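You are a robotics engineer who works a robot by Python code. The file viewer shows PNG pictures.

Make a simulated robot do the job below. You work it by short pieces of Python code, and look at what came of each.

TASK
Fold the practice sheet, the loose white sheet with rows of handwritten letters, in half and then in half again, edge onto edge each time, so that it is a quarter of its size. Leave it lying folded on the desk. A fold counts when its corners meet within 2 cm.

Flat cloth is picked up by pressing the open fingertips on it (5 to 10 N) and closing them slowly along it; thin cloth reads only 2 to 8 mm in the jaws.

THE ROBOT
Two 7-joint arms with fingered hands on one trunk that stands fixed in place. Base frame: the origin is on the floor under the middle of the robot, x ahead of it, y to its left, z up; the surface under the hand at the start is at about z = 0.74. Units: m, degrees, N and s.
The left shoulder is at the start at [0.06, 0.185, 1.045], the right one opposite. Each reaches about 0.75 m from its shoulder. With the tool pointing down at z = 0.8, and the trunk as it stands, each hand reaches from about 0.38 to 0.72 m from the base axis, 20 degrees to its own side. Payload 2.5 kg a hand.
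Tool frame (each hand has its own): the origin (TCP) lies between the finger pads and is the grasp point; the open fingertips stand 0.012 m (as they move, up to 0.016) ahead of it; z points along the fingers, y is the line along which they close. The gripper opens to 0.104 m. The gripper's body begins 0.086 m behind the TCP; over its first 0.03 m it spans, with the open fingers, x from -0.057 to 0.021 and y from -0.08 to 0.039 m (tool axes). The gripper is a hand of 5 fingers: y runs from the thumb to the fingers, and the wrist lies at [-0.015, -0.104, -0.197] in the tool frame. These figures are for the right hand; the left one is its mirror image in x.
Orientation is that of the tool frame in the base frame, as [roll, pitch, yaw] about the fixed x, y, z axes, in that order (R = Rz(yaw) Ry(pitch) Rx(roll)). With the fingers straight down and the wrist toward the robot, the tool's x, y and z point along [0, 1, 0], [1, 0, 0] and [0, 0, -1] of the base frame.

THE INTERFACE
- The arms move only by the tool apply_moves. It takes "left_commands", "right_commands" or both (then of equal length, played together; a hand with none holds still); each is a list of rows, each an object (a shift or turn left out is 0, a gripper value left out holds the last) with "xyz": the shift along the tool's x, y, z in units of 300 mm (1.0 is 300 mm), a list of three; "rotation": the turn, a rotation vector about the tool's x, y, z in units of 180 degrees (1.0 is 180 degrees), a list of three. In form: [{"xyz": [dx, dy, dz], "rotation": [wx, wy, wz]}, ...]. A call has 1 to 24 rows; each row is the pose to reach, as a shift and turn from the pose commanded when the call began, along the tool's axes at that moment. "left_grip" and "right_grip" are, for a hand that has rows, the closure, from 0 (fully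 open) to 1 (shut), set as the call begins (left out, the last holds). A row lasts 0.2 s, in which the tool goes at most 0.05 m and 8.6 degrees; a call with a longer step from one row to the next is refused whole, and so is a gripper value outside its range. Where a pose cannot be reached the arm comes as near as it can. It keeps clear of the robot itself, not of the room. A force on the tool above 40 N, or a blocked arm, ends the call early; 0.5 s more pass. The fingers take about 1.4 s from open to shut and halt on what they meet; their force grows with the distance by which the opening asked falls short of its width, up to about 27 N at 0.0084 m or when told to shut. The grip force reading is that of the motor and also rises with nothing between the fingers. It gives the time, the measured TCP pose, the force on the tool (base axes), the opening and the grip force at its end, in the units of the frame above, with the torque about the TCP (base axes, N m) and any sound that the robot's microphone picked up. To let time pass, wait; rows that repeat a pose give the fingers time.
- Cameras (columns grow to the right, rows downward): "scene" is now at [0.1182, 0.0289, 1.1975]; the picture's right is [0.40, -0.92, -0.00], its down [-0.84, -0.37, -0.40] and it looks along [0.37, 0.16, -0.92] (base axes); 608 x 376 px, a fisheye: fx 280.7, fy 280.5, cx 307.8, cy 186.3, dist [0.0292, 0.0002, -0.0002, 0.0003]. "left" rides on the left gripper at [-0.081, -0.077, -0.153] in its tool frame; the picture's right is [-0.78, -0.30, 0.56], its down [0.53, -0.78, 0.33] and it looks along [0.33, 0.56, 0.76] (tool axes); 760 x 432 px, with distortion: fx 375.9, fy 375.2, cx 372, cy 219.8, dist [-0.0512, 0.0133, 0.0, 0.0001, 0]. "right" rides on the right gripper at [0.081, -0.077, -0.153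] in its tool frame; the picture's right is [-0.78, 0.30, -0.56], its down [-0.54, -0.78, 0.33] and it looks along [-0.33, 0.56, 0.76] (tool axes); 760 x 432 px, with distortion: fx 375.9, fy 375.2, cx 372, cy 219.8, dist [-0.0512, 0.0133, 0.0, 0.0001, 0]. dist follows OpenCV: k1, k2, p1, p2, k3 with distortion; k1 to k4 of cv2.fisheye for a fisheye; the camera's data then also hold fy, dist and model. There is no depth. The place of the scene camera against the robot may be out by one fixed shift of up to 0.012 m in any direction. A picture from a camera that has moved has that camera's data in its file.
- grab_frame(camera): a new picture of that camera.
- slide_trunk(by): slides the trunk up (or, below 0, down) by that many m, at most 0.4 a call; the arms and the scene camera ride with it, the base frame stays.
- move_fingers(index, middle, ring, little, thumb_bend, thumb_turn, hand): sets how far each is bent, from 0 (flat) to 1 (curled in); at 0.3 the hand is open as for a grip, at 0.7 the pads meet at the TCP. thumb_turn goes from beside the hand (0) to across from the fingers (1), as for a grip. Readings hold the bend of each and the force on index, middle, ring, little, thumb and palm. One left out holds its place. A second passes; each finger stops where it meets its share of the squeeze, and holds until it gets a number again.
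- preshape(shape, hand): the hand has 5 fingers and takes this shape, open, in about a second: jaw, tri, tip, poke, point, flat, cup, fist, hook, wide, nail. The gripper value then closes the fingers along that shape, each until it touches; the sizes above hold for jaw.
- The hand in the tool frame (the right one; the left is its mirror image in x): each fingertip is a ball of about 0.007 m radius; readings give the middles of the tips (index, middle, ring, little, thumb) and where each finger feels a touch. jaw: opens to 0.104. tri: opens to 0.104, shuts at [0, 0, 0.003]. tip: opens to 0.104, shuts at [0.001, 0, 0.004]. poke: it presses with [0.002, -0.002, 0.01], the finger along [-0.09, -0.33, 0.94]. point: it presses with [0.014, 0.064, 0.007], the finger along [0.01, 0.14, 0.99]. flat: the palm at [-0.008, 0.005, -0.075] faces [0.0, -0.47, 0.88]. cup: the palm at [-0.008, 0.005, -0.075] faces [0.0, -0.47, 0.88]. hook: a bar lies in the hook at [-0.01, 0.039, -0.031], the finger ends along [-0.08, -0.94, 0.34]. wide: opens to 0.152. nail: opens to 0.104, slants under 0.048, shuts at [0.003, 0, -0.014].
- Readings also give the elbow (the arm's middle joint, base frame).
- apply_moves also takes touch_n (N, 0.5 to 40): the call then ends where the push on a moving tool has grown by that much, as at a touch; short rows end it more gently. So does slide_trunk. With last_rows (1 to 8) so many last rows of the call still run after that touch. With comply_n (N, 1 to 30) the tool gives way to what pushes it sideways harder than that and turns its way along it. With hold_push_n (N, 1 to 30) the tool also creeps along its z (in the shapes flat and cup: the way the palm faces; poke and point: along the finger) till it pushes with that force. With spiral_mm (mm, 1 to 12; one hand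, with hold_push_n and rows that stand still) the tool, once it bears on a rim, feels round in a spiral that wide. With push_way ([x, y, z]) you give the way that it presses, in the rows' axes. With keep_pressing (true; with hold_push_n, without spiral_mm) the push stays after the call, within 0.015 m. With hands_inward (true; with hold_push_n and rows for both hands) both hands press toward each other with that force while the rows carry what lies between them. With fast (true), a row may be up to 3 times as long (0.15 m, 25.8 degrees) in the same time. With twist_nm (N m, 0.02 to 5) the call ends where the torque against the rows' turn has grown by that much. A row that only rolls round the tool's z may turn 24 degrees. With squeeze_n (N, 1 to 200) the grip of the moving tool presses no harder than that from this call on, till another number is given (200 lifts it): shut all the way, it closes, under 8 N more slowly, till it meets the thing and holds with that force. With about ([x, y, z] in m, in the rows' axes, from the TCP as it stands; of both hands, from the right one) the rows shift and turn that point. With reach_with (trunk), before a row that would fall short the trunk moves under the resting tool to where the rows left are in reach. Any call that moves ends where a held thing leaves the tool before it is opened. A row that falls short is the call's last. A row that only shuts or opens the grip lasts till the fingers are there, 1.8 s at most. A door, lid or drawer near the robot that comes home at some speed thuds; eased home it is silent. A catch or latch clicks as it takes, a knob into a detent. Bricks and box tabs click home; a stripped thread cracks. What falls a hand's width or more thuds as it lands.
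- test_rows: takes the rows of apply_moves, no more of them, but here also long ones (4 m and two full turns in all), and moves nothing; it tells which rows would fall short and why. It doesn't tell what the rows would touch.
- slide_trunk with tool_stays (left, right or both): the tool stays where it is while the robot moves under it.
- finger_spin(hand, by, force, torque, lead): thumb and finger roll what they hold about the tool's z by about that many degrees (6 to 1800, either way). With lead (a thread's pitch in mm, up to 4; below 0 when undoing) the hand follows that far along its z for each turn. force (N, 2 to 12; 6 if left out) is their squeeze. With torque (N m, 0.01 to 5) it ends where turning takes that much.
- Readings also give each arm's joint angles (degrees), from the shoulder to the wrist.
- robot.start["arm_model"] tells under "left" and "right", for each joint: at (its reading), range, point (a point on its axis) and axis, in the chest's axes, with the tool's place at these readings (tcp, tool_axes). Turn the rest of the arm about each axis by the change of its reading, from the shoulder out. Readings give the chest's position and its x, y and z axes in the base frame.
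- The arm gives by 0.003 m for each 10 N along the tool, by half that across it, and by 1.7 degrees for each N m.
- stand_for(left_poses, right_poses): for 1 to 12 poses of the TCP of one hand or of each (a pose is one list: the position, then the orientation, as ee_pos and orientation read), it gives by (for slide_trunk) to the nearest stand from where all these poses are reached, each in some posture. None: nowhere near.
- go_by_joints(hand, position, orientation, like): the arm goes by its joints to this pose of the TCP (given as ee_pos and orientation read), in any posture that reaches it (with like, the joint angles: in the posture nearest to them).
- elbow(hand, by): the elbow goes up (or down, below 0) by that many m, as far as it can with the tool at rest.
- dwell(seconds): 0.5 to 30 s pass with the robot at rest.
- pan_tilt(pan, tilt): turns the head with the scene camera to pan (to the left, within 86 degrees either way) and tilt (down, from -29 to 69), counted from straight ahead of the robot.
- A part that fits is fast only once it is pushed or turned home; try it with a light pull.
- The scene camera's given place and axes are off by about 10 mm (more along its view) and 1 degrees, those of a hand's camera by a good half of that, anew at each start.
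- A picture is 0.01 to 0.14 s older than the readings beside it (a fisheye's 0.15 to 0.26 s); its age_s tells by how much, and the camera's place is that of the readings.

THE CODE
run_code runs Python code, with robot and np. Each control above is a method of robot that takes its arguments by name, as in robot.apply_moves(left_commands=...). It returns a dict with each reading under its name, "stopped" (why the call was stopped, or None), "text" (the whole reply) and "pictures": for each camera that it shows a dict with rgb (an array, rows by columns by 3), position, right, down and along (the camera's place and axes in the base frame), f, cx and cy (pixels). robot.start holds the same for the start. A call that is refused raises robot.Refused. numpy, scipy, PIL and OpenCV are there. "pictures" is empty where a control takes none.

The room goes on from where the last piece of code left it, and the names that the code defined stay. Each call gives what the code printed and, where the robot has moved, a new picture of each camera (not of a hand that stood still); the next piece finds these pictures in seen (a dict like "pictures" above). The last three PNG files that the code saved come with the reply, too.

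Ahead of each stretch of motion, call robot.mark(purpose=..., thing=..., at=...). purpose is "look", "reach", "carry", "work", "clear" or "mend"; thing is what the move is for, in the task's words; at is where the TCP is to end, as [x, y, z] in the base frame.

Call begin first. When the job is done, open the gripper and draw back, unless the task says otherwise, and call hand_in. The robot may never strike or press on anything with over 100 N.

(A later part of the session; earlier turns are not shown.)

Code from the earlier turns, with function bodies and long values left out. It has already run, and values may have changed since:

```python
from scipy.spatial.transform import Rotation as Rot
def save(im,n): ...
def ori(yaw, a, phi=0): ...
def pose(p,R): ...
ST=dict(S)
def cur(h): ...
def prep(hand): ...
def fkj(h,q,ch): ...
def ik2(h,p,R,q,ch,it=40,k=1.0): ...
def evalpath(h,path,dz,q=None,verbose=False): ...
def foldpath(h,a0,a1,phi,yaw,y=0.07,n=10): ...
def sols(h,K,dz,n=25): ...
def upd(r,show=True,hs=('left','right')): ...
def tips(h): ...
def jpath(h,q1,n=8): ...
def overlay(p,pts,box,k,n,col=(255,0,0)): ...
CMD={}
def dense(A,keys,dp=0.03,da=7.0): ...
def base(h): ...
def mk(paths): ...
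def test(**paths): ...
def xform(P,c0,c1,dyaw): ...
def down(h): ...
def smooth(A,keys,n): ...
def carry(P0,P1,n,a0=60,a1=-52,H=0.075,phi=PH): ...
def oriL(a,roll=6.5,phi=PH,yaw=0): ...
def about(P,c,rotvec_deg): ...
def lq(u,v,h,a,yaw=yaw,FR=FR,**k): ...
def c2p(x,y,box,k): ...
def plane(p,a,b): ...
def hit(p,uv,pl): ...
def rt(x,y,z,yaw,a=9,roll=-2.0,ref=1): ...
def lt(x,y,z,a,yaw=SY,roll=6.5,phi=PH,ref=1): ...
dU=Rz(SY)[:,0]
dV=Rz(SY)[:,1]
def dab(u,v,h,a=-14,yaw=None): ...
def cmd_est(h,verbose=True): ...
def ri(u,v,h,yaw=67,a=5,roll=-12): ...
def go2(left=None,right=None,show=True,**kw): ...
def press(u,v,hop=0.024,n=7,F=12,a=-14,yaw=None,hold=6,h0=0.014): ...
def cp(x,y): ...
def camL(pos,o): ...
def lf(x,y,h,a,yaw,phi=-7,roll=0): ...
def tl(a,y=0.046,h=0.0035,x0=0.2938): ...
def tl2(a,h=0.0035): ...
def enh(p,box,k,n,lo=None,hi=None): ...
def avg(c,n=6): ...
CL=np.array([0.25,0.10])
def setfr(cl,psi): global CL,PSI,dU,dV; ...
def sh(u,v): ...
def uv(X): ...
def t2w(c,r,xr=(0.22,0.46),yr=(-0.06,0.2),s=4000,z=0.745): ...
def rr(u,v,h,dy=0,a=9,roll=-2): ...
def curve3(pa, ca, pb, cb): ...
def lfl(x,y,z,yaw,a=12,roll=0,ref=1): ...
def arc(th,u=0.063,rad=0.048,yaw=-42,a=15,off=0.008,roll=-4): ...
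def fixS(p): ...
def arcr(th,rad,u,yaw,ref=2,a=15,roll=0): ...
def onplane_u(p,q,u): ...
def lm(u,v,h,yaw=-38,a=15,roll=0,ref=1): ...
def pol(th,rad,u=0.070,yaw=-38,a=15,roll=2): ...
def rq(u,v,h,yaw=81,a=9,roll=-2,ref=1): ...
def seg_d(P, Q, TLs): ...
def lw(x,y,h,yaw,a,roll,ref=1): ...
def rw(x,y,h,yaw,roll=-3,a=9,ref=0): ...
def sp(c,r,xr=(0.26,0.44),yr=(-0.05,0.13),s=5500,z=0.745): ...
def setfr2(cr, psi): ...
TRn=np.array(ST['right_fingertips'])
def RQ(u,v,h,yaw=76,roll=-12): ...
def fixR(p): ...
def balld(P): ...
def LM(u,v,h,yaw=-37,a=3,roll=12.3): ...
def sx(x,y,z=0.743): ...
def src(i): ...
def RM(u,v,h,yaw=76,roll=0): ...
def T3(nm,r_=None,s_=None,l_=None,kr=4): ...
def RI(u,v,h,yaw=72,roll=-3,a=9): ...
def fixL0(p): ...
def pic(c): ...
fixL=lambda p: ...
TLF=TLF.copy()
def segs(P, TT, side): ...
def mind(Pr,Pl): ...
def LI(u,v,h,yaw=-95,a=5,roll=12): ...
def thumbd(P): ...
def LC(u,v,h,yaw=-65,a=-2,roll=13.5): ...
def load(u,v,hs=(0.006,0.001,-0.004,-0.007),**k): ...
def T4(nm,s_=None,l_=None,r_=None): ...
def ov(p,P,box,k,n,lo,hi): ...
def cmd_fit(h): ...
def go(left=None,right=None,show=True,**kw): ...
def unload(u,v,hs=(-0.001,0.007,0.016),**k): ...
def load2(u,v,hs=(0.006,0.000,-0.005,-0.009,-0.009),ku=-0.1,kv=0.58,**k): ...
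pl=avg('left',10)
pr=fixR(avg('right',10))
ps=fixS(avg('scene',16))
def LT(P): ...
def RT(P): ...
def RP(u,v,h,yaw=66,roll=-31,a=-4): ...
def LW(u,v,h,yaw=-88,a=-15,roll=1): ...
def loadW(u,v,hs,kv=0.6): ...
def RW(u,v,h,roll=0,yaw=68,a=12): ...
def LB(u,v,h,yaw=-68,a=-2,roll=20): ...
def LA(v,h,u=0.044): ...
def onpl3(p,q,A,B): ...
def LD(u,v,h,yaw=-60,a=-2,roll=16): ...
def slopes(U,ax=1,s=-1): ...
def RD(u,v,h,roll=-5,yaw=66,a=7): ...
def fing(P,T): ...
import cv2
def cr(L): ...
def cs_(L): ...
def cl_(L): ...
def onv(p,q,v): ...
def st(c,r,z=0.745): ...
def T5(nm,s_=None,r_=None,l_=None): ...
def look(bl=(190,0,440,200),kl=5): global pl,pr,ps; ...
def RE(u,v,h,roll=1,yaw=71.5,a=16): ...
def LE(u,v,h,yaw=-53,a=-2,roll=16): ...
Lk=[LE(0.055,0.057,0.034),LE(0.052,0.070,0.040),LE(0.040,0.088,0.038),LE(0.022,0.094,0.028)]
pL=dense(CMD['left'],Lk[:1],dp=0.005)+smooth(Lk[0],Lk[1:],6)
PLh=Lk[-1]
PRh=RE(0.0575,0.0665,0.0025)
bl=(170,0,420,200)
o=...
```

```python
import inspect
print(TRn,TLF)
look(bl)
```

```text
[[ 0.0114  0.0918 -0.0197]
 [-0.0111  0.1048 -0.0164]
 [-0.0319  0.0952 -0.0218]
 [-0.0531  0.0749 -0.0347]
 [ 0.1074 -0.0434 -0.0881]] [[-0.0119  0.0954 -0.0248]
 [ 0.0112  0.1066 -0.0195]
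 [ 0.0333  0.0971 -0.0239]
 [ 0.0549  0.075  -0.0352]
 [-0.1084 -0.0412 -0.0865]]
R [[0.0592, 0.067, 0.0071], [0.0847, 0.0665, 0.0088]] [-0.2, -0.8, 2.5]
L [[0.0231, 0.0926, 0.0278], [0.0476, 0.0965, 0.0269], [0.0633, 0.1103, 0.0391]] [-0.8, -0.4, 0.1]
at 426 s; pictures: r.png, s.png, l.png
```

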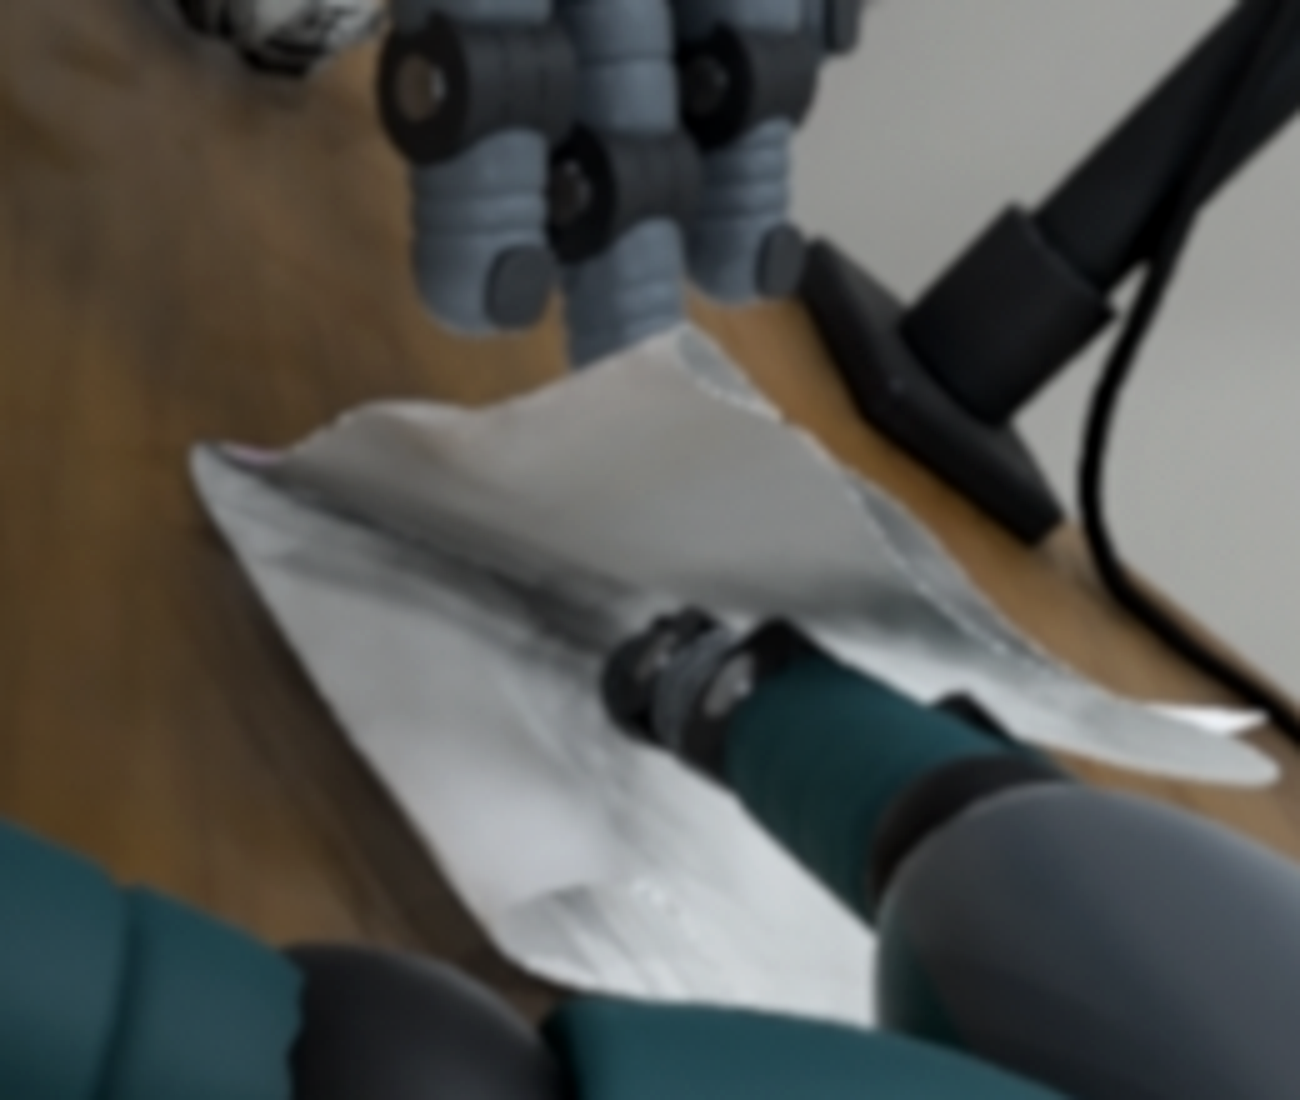

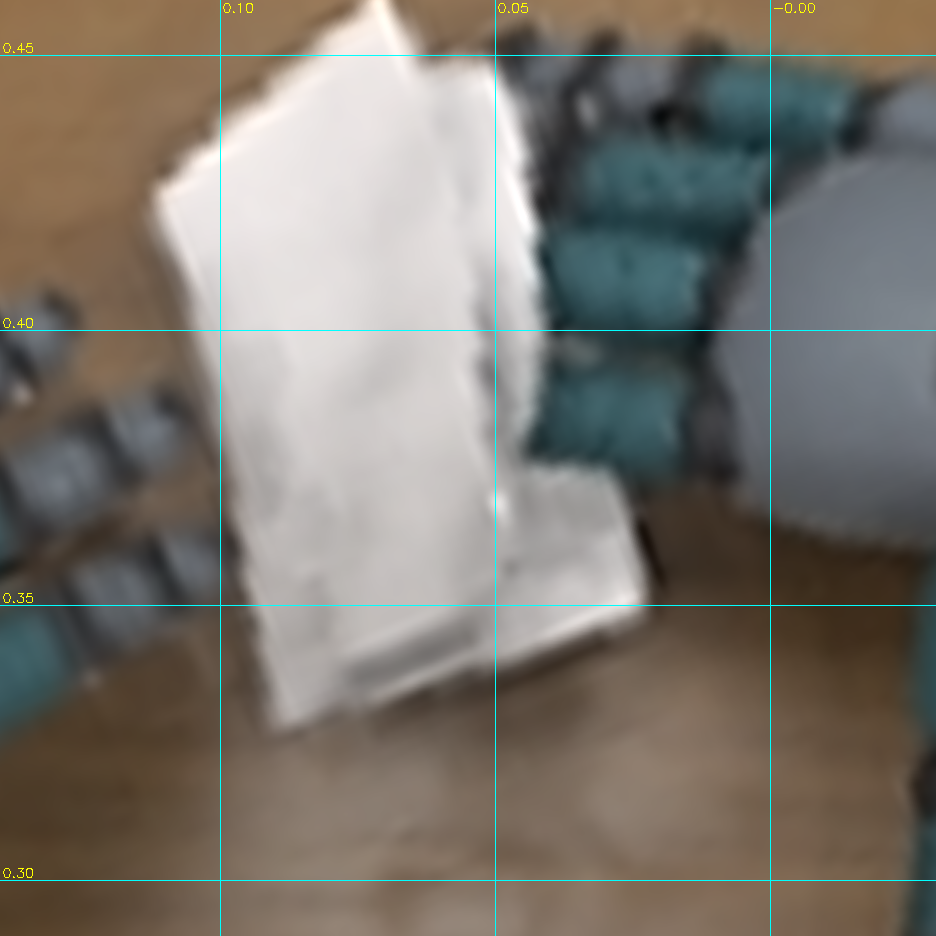

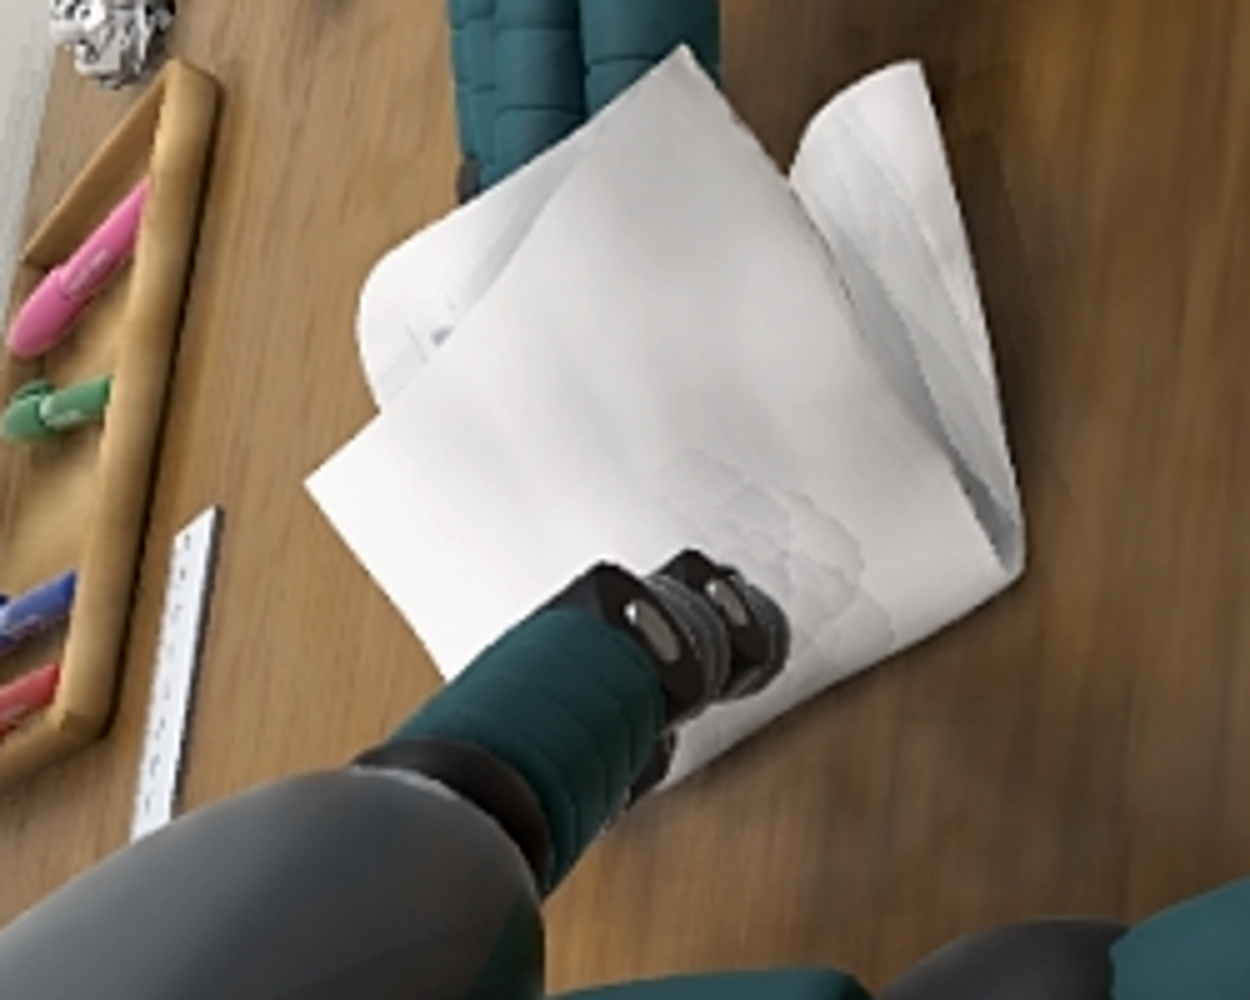

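```python
save(cv2.resize(ps['rgb'],None,fx=2.2,fy=2.2,interpolation=cv2.INTER_CUBIC),'s.png')
save(cv2.resize(pr['rgb'],None,fx=1.7,fy=1.7,interpolation=cv2.INTER_CUBIC),'r.png')
save(cv2.resize(pl['rgb'],None,fx=1.7,fy=1.7,interpolation=cv2.INTER_CUBIC),'l.png')
am=robot.start['arm_model']['right']
print(am)
print({k:v for k,v in ST.items() if k.startswith('right')})
print(CL,dU,dV)
```

```text
{'at': [92.54, 42.91, -68.12, 102.16, -114.67, 92.15, -126.0], 'range': [[-66.0, 170.0], [-23.0, 147.0], [-147.0, 147.0], [2.0, 144.0], [-164.0, 164.0], [-115.0, 115.0], [-172.0, 172.0]], 'point': [[0.0565, -0.1255, 0.0001], [0.0565, -0.1857, 0.0], [0.1157, -0.2408, 0.0028], [0.2663, -0.3559, 0.0174], [0.3195, -0.3005, 0.0513], [0.3967, -0.1604, 0.1184], [0.4301, -0.1604, 0.0746]], 'axis': [[0.0, -1.0, -0.0007], [0.0477, 0.0007, -0.9989], [0.7316, -0.6808, 0.0345], [-0.2977, -0.2736, 0.9146], [0.4454, 0.8076, 0.3866], [-0.6431, 0.589, -0.4895], [0.6059, 0.0003, -0.7956]], 'slides': [False, False, False, False, False, False, False], 'tcp': [0.5022, -0.1453, -0.0783], 'tool_axes': [[0.001, 1.0, 0.0012], [1.0, -0.001, 0.0051], [0.0051, 0.0012, -1.0]]}
{'right_ee_pos': [0.3737, 0.002, 0.701], 'right_orientation': [163.2, -1.1, 161.8], 'right_wrist_force': [-0.2, -0.8, 2.5], 'right_wrist_torque': [0.23, -0.07, -0.08], 'right_width': 0.1654, 'right_grip_force': 0.0, 'right_shape': 'fingers', 'right_bend': [0.03, 0.01, 0.01, 0.0, 0.05, 0.02], 'right_finger forces': [0.0, 0.0, 0.1, 0.1, 0.0, 0.0], 'right_fingertips': [[0.0116, 0.093, -0.0199], [-0.0109, 0.1052, -0.0184], [-0.0321, 0.0958, -0.022], [-0.0531, 0.0749, -0.0347], [0.1074, -0.0434, -0.0881]], 'right_joint angles': [13.8, 25.3, -43.3, 83.6, -103.8, 41.2, 117.7], 'right_elbow': [0.1367, -0.2879, 0.9271], 'right_mean force': [0.86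, -0.01, 3.03], "right joints allow a turn about the tool's z of": [50.0, -270.0], 'right_still pressing with': 9, 'right_touch': [[0.0109, 0.0899, -0.0132], None, None, None, None]}
[0.3158 0.1524] [0.981  0.1942] [-0.1942  0.981 ]
at 426 s; pictures: s.png, r.png, l.png
```

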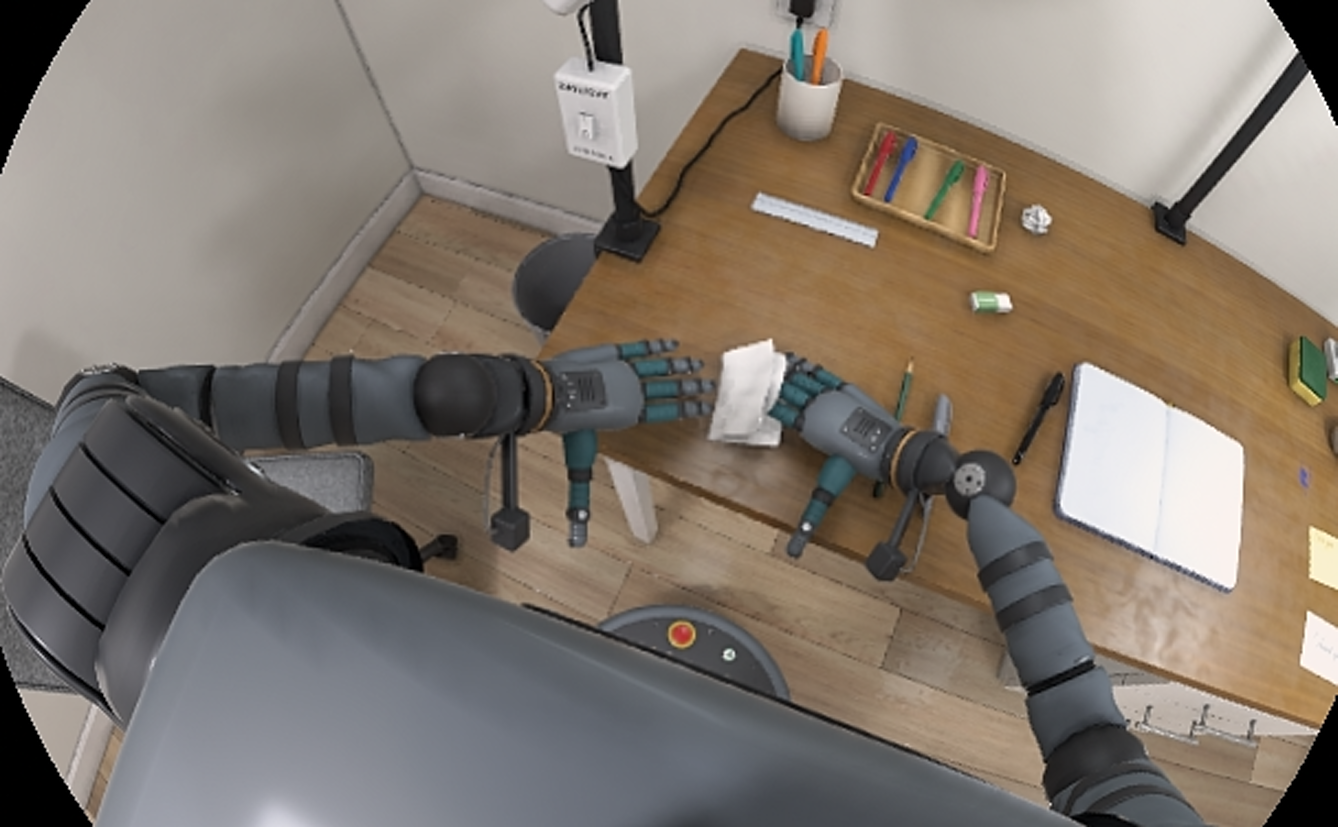

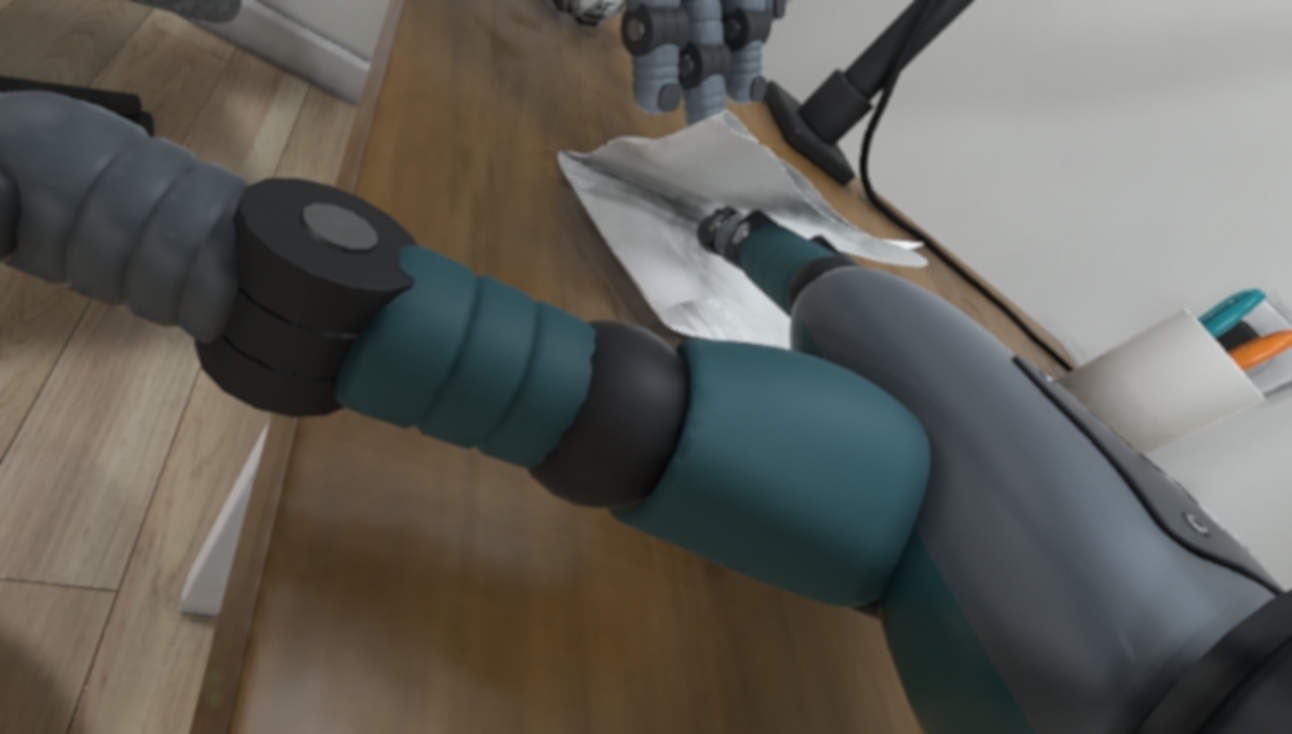

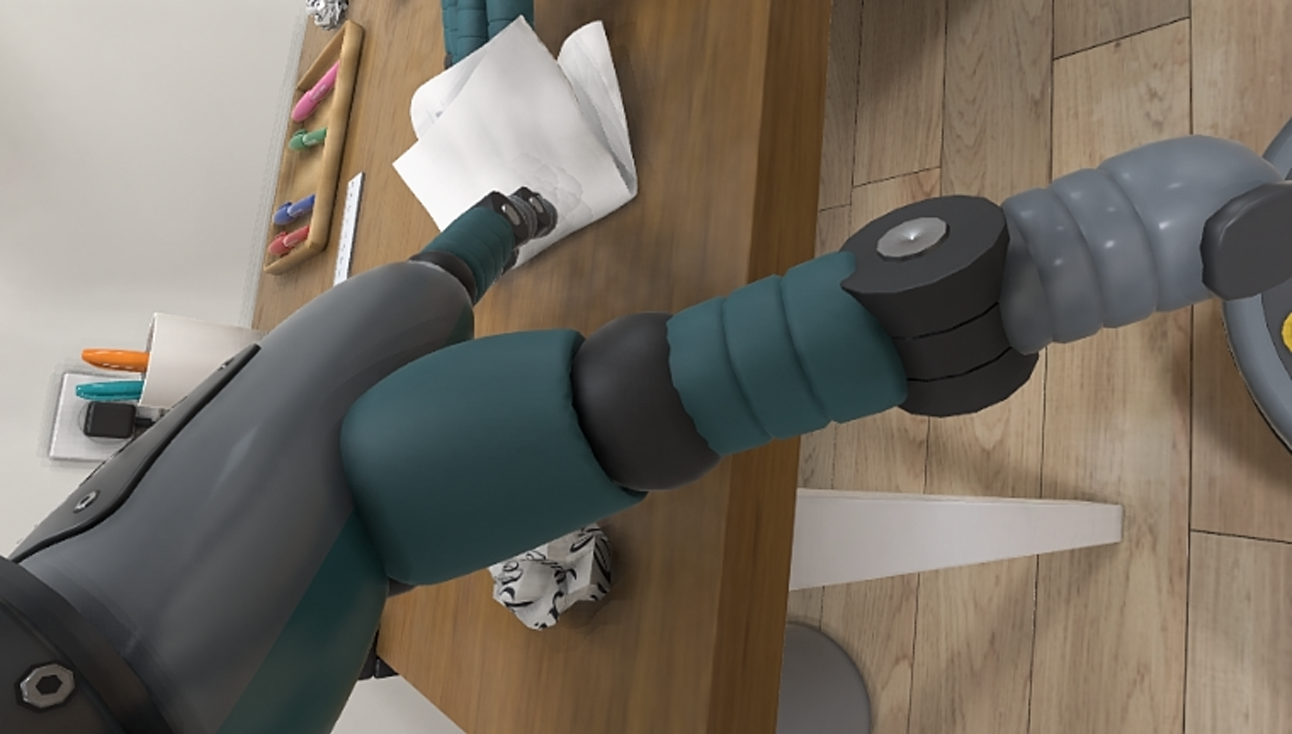

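```python
dF=np.array([0,0.78,0.62]);dF/=np.linalg.norm(dF)
def Rfing(yaw,inc,roll):
    # finger axis heading yaw, inc below the horizontal, rolled about itself (0 = palm down)
    a=90-inc-np.degrees(np.arctan2(dF[1],dF[2]))
    return ori(yaw,a)@Rot.from_rotvec(np.radians(roll)*dF).as_matrix()
P0=CMD['right'];print(np.round(P0[1]@dF,3),np.degrees(np.arcsin(-(P0[1]@dF)[2])),np.degrees(Rot.from_matrix(Rfing(71.5,22.5,1).T@P0[1]).magnitude()))
mid=(TRn[0]+TRn[1])/2
# packet points in the tool frame (as it lies now)
Pc=cur('right')
pk=np.array([np.r_[sh(u,v),0.74+h] for u,v,h in[(0.001,0.0845,0.003),(0.1,0.0845,0.003),(0.006,0.012,0.006),(0.107,0.012,0.005),(0.0,0.03,0.05),(0.1,0.025,0.055)]])
pkT=(pk-Pc[0])@Pc[1]
body=np.array([TRn[0],TRn[1],TRn[2],TRn[3],TRn[4],[0.081,-0.077,-0.153],[-0.015,-0.104,-0.197],[-0.061,0.03,-0.08]])
for roll in range(0,-181,-15):
    R=Rfing(90,22.5+7.5*-roll/180,roll)
    print(roll,np.round((body-mid)@R[2],3),np.round((pkT-mid)@R[2],3))
def RU(X,yaw,inc=30,roll=-180):
    R=Rfing(yaw,inc,roll);return (np.array(X)-R@mid,R)
X0=Pc[0]+Pc[1]@mid;print(X0)
for yf in(110,120,130):
    ks=[RU([0.39,0.085,0.83],71.5+(yf-71.5)*t,22.5+7.5*t,-180*t) for t in np.linspace(0.1,1,10)]+[RU([0.365,0.075,0.75],yf)]
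    print(yf);test(right=ks)
```

```text
[ 0.287  0.878 -0.382] 22.476587224794955 0.3905087333836783
0 [-0.     0.     0.003  0.01   0.028  0.081  0.116  0.041] [-0.005 -0.004 -0.    -0.     0.043  0.049]
-15 [-0.003  0.003  0.01   0.023  0.006  0.065  0.122  0.056] [-0.021 -0.001 -0.006  0.014  0.033  0.059]
-30 [-0.005  0.005  0.017  0.035 -0.013  0.049  0.127  0.07 ] [-0.035  0.002 -0.009  0.028  0.022  0.065]
-45 [-0.006  0.006  0.023  0.045 -0.027  0.037  0.13   0.081] [-0.047  0.003 -0.009  0.041  0.012  0.068]
-60 [-0.007  0.007  0.028  0.053 -0.034  0.028  0.132  0.09 ] [-0.054  0.004 -0.007  0.051  0.004  0.068]
-75 [-0.008  0.008  0.03   0.058 -0.034  0.024  0.133  0.094] [-0.057  0.003 -0.002  0.059 -0.003  0.064]
-90 [-0.007  0.007  0.031  0.06  -0.028  0.025  0.133  0.096] [-0.056  0.001  0.005  0.064 -0.007  0.056]
-105 [-0.006  0.006  0.03   0.059 -0.015  0.031  0.132  0.093] [-0.051 -0.001  0.014  0.065 -0.008  0.047]
-120 [-0.005  0.005  0.026  0.055  0.004  0.042  0.13   0.087] [-0.042 -0.005  0.024  0.062 -0.006  0.035]
-135 [-0.002  0.002  0.022  0.048  0.027  0.056  0.128  0.078] [-0.029 -0.009  0.035  0.056 -0.001  0.022]
-150 [ 0.    -0.     0.016  0.038  0.053  0.074  0.126  0.067] [-0.015 -0.013  0.045  0.047  0.006  0.009]
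-165 [ 0.003 -0.003  0.009  0.027  0.08   0.093  0.124  0.054] [ 0.002 -0.017  0.055  0.036  0.015 -0.003]
-180 [ 0.005 -0.005  0.002  0.016  0.106  0.114  0.123  0.041] [ 0.018 -0.021  0.063  0.024  0.026 -0.013]
[0.4022 0.0862 0.7467]
110
right hand would fall short: row 10, 11 (row 10: joint 3, 7 at its end (1 is at the shoulder); short by 0.004 m and 71.0 degrees; another posture of the arm reaches the last pose; with reach_with the robot looks for a place from which the rows are in reach)
right fingertips at the last pose, as now bent (base frame): [[0.377, 0.074, 0.754], [0.353, 0.073, 0.744], [0.336, 0.06, 0.751], [0.322, 0.033, 0.766], [0.507, 0.002, 0.855]]
120
right hand would fall short: row 9, 10, 11 (row 9: joint 3, 7 at its end (1 is at the shoulder); short by 0.006 m and 94.0 degrees; another posture of the arm reaches the last pose; with reach_with the robot looks for a place from which the rows are in reach)
right fingertips at the last pose, as now bent (base frame): [[0.376, 0.076, 0.754], [0.354, 0.071, 0.744], [0.339, 0.056, 0.751], [0.33, 0.027, 0.766], [0.517, 0.028, 0.855]]
130
right hand would fall short: row 9, 10, 11 (row 9: joint 3, 7 at its end (1 is at the shoulder); short by 0.006 m and 97.0 degrees; the last pose is in reach with the trunk moved by -0.15 m; with reach_with the robot looks for a place from which the rows are in reach)
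right fingertips at the last pose, as now bent (base frame): [[0.376, 0.078, 0.754], [0.355, 0.07, 0.744], [0.343, 0.051, 0.751], [0.339, 0.021, 0.766], [0.523, 0.055, 0.855]]
at 426 s; pictures: scene
```

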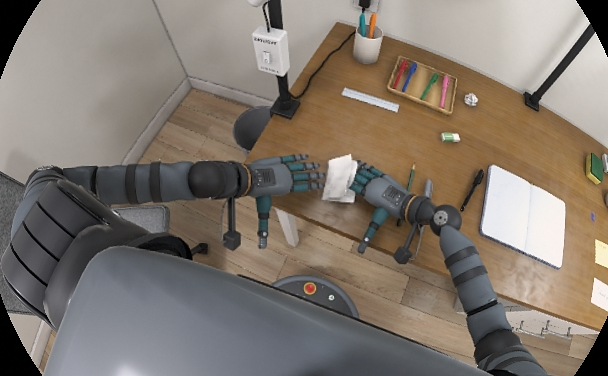

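```python
print({k:v for k,v in ST.items() if 'chest' in k})
from scipy.optimize import least_squares
def FK(q,h='right',full=False):
    am=robot.start['arm_model'][h];pts=np.array(am['point'],float);ax=np.array(am['axis'],float);tcp=np.array(am['tcp'],float);R=np.array(am['tool_axes'],float).T
    for i in range(7):
        Q=Rot.from_rotvec(np.radians(q[i]-am['at'][i])*ax[i]/np.linalg.norm(ax[i])).as_matrix();o=pts[i].copy()
        pts[i+1:]=(pts[i+1:]-o)@Q.T+o;ax[i+1:]=ax[i+1:]@Q.T;tcp=Q@(tcp-o)+o;R=Q@R
    c=np.array(ST['chest position'],float)
    return (tcp+c,R,pts+c) if full else (tcp+c,R)
q0=np.array(ST['right_joint angles'],float);p,R,pts=FK(q0,full=True);print(p,cur('right')[0],np.degrees(Rot.from_matrix(R.T@cur('right')[1]).magnitude()));print(np.round(pts,3))
def IK(P,qs,h='right',w=1e-3):
    rg=np.array(robot.start['arm_model'][h]['range'])
    def f(q):
        p,R=FK(q,h);return np.r_[(p-P[0])*100,Rot.from_matrix(R.T@P[1]).as_rotvec()*20,w*(q-qs)]
    s=least_squares(f,np.clip(qs,rg[:,0]+.1,rg[:,1]-.1),bounds=(rg[:,0],rg[:,1]));return s.x,np.linalg.norm(s.fun[:6])
for yf in(110,130):
    ks=[RU([0.39,0.085,0.83],71.5+(yf-71.5)*t,22.5+7.5*t,-180*t) for t in np.linspace(0.1,1,10)]+[RU([0.365,0.075,0.75],yf)]
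    q=q0
    for K in ks:
        q,e=IK(K,q);print(np.round(q),round(e,3),np.round(FK(q,full=True)[2][3],3))
t=robot.test_rows(**mk({'right':ks[:5]}));print(t.keys())
```

```text
{'chest position': [0.0024, 0.0015, 1.1681], 'chest axes': [[1.0, 0.0, -0.002], [0.0, 1.0, -0.0008], [0.002, 0.0008, 1.0]]}
[0.3715 0.0033 0.7017] [0.3737 0.002  0.701 ] 0.2028298020183828
[[ 0.059 -0.124  1.168]
 [ 0.059 -0.184  1.168]
 [ 0.077 -0.219  1.097]
 [ 0.133 -0.287  0.929]
 [ 0.201 -0.25   0.895]
 [ 0.339 -0.152  0.86 ]
 [ 0.353 -0.109  0.827]]
[  18.   33.  -43.  104. -116.   48.  123.] 0.0 [ 0.145 -0.318  0.949]
[  22.   33.  -45.  103. -113.   45.  104.] 0.0 [ 0.159 -0.321  0.957]
[  25.   34.  -48.  101. -109.   42.   82.] 0.0 [ 0.169 -0.322  0.963]
[  27.   33.  -48.   99. -102.   41.   58.] 0.0 [ 0.177 -0.319  0.965]
[ 27.  31. -47.  96. -93.  43.  31.] 0.0 [ 0.181 -0.313  0.963]
[ 27.  29. -44.  92. -86.  48.   4.] 0.0 [ 0.184 -0.302  0.959]
[ 28.  26. -41.  88. -79.  55. -21.] 0.0 [ 0.189 -0.291  0.956]
[ 30.  23. -39.  83. -75.  64. -45.] 0.0 [ 0.198 -0.279  0.956]
[ 32.  20. -39.  77. -72.  74. -66.] 0.0 [ 0.211 -0.266  0.96 ]
[ 36.  18. -39.  69. -71.  83. -88.] 0.0 [ 0.226 -0.253  0.967]
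[  30.   16.  -41.   59.  -73.   83. -102.] 0.0 [ 0.206 -0.245  0.949]
[  20.   33.  -43.  102. -112.   49.  120.] 0.0 [ 0.152 -0.318  0.952]
[  24.   32.  -45.   99. -107.   48.   96.] 0.0 [ 0.169 -0.316  0.959]
[  27.   31.  -46.   94. -100.   48.   71.] 0.0 [ 0.182 -0.309  0.962]
[ 29.  28. -44.  90. -93.  51.  44.] 0.0 [ 0.192 -0.298  0.962]
[ 31.  24. -42.  84. -86.  57.  17.] 0.0 [ 0.202 -0.284  0.961]
[ 34.  21. -40.  77. -80.  65.  -9.] 0.0 [ 0.214 -0.267  0.963]
[ 37.  17. -39.  69. -76.  74. -34.] 0.0 [ 0.23  -0.249  0.968]
[ 42.  12. -39.  58. -74.  85. -57.] 0.0 [ 0.248 -0.229  0.98 ]
[ 48.   7. -40.  44. -73.  97. -82.] 0.0 [ 0.27  -0.204  1.   ]
[  61.   -4.  -44.   12.  -77.  109. -117.] 0.007 [ 0.301 -0.151  1.052]
[  54.   -3.  -49.    9.  -76.  103. -127.] 1.041 [ 0.284 -0.153  1.021]
dict_keys(['stopped', 'text', 'every row is in reach', 'right fingertips at the last pose, as now bent (base frame)', 'pictures'])
at 426 s; pictures: scene
```

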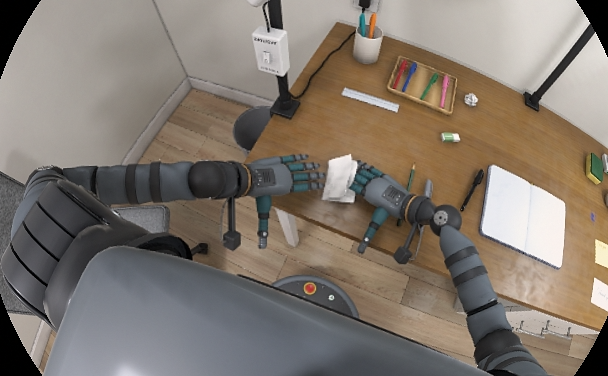

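```python
for yf,inc in((90,30),(100,30),(100,38),(105,35),(110,38),(115,40)):
    ks=[RU([0.39,0.085,0.83],71.5+(yf-71.5)*t,22.5+(inc-22.5)*t,-180*t) for t in np.linspace(0.05,1,20)]+[RU([0.365,0.075,0.75],yf,inc)]
    print(yf,inc,robot.test_rows(**mk({'right':ks}))['text'].split('\n')[0])
```

```text
90 30 right hand would fall short: row 20, 21 (row 20: joint 3, 7 at its end (1 is at the shoulder); short by 0.001 m and 48.0 degrees; another posture of the arm reaches the last pose; with reach_with the robot looks for a place from which the rows are in reach)
100 30 right hand would fall short: row 19, 20, 21 (row 19: joint 3, 7 at its end (1 is at the shoulder); short by 0.002 m and 71.0 degrees; another posture of the arm reaches the last pose; with reach_with the robot looks for a place from which the rows are in reach)
100 38 right hand would fall short: row 19, 20, 21 (row 19: joint 3, 7 at its end (1 is at the shoulder); short by 0.002 m and 74.0 degrees; another posture of the arm reaches the last pose; with reach_with the robot looks for a place from which the rows are in reach)
105 35 right hand would fall short: row 19, 20, 21 (row 19: joint 3, 7 at its end (1 is at the shoulder); short by 0.002 m and 77.0 degrees; another posture of the arm reaches the last pose; with reach_with the robot looks for a place from which the rows are in reach)
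110 38 right hand would fall short: row 18, 19, 20, 21 (row 18: joint 3, 7 at its end (1 is at the shoulder); short by 0.003 m and 91.0 degrees; another posture of the arm reaches the last pose; with reach_with the robot looks for a place from which the rows are in reach)
115 40 right hand would fall short: row 18, 19, 20, 21 (row 18: joint 3, 7 at its end (1 is at the shoulder); short by 0.003 m and 94.0 degrees; another posture of the arm reaches the last pose; with reach_with the robot looks for a place from which the rows are in reach)
at 426 s; pictures: scene
```

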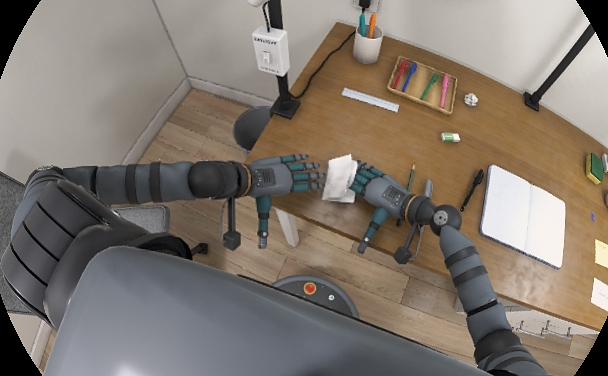

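```python
def unwrap(rs):
    prev=np.zeros(3);out=[]
    for r in rs:
        w=np.array(r['rotation'],float);n=np.linalg.norm(w)
        if n>1e-6:
            w2=w-2*w/n
            if np.linalg.norm(w2-prev)<np.linalg.norm(w-prev): w=w2
        prev=w;out.append({'xyz':r['xyz'],'rotation':w.tolist()})
    return out
for yf,inc in((100,30),(110,30),(115,30),(120,30),(120,36),(125,38)):
    ks=[RU([0.39,0.085,0.83],71.5+(yf-71.5)*t,22.5+(inc-22.5)*t,-180*t) for t in np.linspace(0.05,1,20)]+[RU([0.365,0.075,0.745],yf,inc)]
    print(yf,inc,robot.test_rows(right_commands=unwrap(mk({'right':ks})['right_commands']))['text'].split('\n')[0])
```

```text
100 30 every row is in reach
110 30 every row is in reach
115 30 every row is in reach
120 30 every row is in reach
120 36 every row is in reach
125 38 every row is in reach
at 426 s; pictures: scene
```

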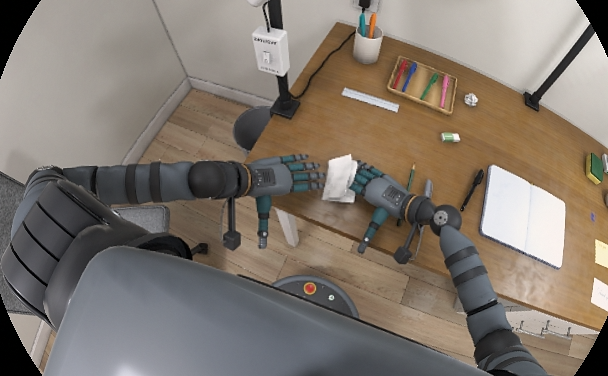

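```python
yf,incf,rf=112,27,-154
Xf=np.array([0.372,0.080,0.74+0.038])
Pf=RU(Xf,yf,incf,rf);Q=Pf[0]+pkT@Pf[1].T;Tt=Pf[0]+np.array(TRn)@Pf[1].T
print(np.round(Q,3));print(np.round(Tt,3));d=Tt[0]-Tt[1];print('tips line',np.degrees(np.arctan2(d[1],d[0])),'fold',np.degrees(np.arctan2(*(Q[0]-Q[1])[1::-1])))
n=24;s=np.arange(1,n+1)/n
tt=np.interp(s,[0,0.08,0.17,0.92,1],[0,0.025,0.11,0.95,1])
pathR=[]
for i,t in enumerate(tt):
    R=Rfing(71.5+(yf-71.5)*t,22.5+(incf-22.5)*t,1+(rf-1)*t)
    low=-min(((pkT-mid)@R[2]).min(),((body-mid)@R[2]).min()-0.008)
    clear=np.interp(i,[0,1,3,18,23],[0.002,0.008,0.015,0.017,0.023])
    X=X0+(Xf-X0)*t;X[2]=0.74+low+clear
    pathR.append((X-R@mid,R))
from scipy.ndimage import gaussian_filter1d
Z=np.array([(p+R@mid)[2] for p,R in pathR]);print(np.round(Z-0.74,3))
A=CMD['right']
for P in pathR:
    print(round(np.linalg.norm(P[0]-A[0]),3),round(np.degrees(Rot.from_matrix(A[1].T@P[1]).magnitude()),1),end=' | ');A=P
PLa=LE(0.022,0.135,0.045,yaw=-53)
print();print(balld(PLa),thumbd(PLa))
for P in pathR[::3]+[pathR[-1]]:
    Q=P[0]+pkT@P[1].T;print(np.round(uv(Q)[:,1].max(),3),np.round(Q[:,0].min(),3),end=' | ')
test(right=pathR)
```

```text
[[0.444 0.084 0.767]
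 [0.346 0.097 0.765]
 [0.432 0.041 0.824]
 [0.332 0.055 0.822]
 [0.436 0.015 0.784]
 [0.336 0.021 0.783]]
[[ 0.385  0.078  0.779]
 [ 0.359  0.082  0.777]
 [ 0.344  0.071  0.792]
 [ 0.334  0.049  0.813]
 [ 0.529 -0.013  0.833]]
tips line -8.112192303119699 fold -7.609162425772884
[0.01  0.017 0.027 0.037 0.044 0.051 0.057 0.062 0.066 0.07  0.073 0.074 0.075 0.074 0.072 0.07  0.066 0.062 0.057 0.052 0.046 0.04  0.037 0.036]
0.009 2.1 | 0.008 2.6 | 0.014 6.9 | 0.015 6.9 | 0.015 8.1 | 0.015 8.2 | 0.015 8.2 | 0.015 8.2 | 0.014 8.2 | 0.014 8.2 | 0.013 8.2 | 0.012 8.2 | 0.011 8.2 | 0.011 8.2 | 0.01 8.2 | 0.009 8.2 | 0.008 8.2 | 0.008 8.2 | 0.008 8.2 | 0.008 8.2 | 0.009 8.3 | 0.009 8.3 | 0.006 4.9 | 0.006 4.6 | 
0.066 0.133
0.085 0.329 | 0.089 0.33 | 0.094 0.338 | 0.098 0.35 | 0.1 0.357 | 0.098 0.34 | 0.095 0.331 | 0.09 0.332 | 0.088 0.332 | every row is in reach
right fingertips at the last pose, as now bent (base frame): [[0.384, 0.077, 0.776], [0.359, 0.08, 0.775], [0.344, 0.071, 0.79], [0.333, 0.048, 0.812], [0.53, -0.012, 0.83]]
at 426 s; pictures: scene
```

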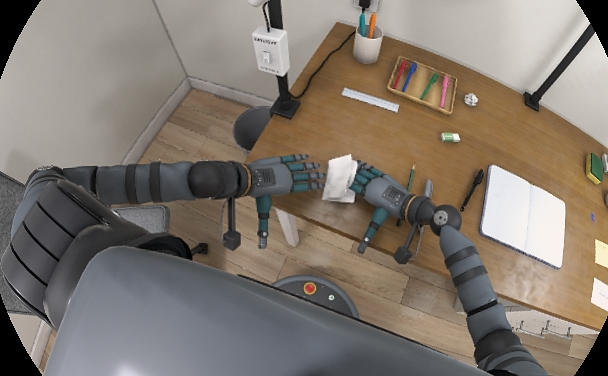

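```python
yf,incf,rf=120,27,-154
Xf=np.array([0.375,0.064,0.74+0.037])
tt=np.cumsum(np.r_[0.25,0.5,0.8,np.ones(19),0.8,0.45]);tt/=tt[-1]
pathR=[]
for i,t in enumerate(tt):
    R=Rfing(71.5+(yf-71.5)*t,22.5+(incf-22.5)*t,1+(rf-1)*t)
    low=-min(((pkT-mid)@R[2]).min(),((body-mid)@R[2]).min()-0.008)
    clear=np.interp(i,[0,1,3,18,23],[0.003,0.008,0.014,0.017,0.023])
    X=X0+(Xf-X0)*t;X[2]=0.74+low+clear
    pathR.append((X-R@mid,R))
A=CMD['right'];mx=0
for P in pathR:
    mx=max(mx,np.degrees(Rot.from_matrix(A[1].T@P[1]).magnitude()));A=P
print(mx,np.degrees(Rot.from_matrix(CMD['right'][1].T@P[1]).magnitude()))
PLa=LE(0.022,0.122,0.040,yaw=-58)
pathL=smooth(CMD['left'],[PLa],6)
print(balld(PLa),thumbd(PLa))
t=robot.test_rows(**mk({'left':pathL,'right':pathR}));print(t['text'].split('\n')[0])
lowP=RU(Xf-[0,0,0.031],yf,incf,rf);t2=robot.test_rows(**mk({'right':pathR[1:]+[lowP]}));print(t2['text'].split('\n')[0])
if mx<8.55 and t['every row is in reach'] and t2['every row is in reach']:
    robot.mark(purpose='carry',thing='practice sheet (turn the folded sheet over)',at=pathR[-1][0].tolist())
    go2(left=pathL,right=pathR)
    XR=(0.30,0.47);YR=(-0.03,0.14)
    look(bl)
```

```text
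8.350162859679944 176.51742466380654
0.071 0.123
every row is in reach
every row is in reach
at 426 s; pictures: scene
```

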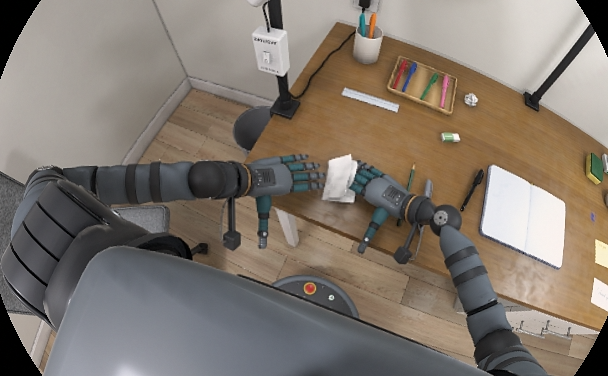

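```python
robot.mark(purpose='carry',thing='practice sheet (turn the folded sheet over)',at=pathR[-1][0].tolist())
go2(left=pathL,right=pathR)
XR=(0.30,0.47);YR=(-0.03,0.14)
look(bl)
```

```text
stopped: stopped in row 21 (right hand): the held thing left the tool; the commanded pose is now the measured one t 430.3 chest [0.0029, 0.0016, 1.168]
left [0.3076, 0.2213, 0.7623] [-178.4, -16.1, 31.9] F [0.1, -0.5, 1.1] w 0.1667 g 0.0 ff [0.1, 0.0, 0.0, 0.0, 0.0, 0.0] q [-4.0, 76.7, -44.5, 124.8, 26.0, -25.8, 3.5]
right [0.4473, 0.0537, 0.8639] [-77.3, 45.7, -7.7] F [-1.0, 0.4, 0.2] w 0.1648 g 0.0 ff [0.0, 0.0, 0.1, 0.1, 0.1, 0.0] q [33.4, 18.8, -39.9, 65.3, -71.4, 74.5, -43.6]
stopped: None t 432.1 chest [0.0031, 0.0016, 1.1664]
left [0.3067, 0.2228, 0.7625] [-178.5, -16.0, 32.3] F [0.7, 0.3, 1.0] w 0.1667 g 0.0 ff [0.0, 0.1, 0.0, 0.0, 0.1, 0.0] q [-4.7, 76.7, -44.0, 125.0, 25.0, -26.1, 4.7]
right [0.418, 0.0577, 0.8669] [-68.9, 23.7, 16.9] F [-0.5, -0.4, 1.2] w 0.1648 g 0.1 ff [0.0, 0.0, 0.0, 0.0, 0.1, 0.0] q [40.3, 12.1, -41.5, 46.8, -70.7, 90.1, -79.9]
R [[0.0537, 0.0477, 0.0384], [0.0283, 0.0515, 0.0369]] [-0.5, -0.4, 1.2]
L [[0.0236, 0.1215, 0.041], [0.0482, 0.1233, 0.0401], [0.0651, 0.1359, 0.0522]] [0.7, 0.3, 1.0]
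at 432 s; pictures: scene, right, left, r.png, s.png, l.png
```

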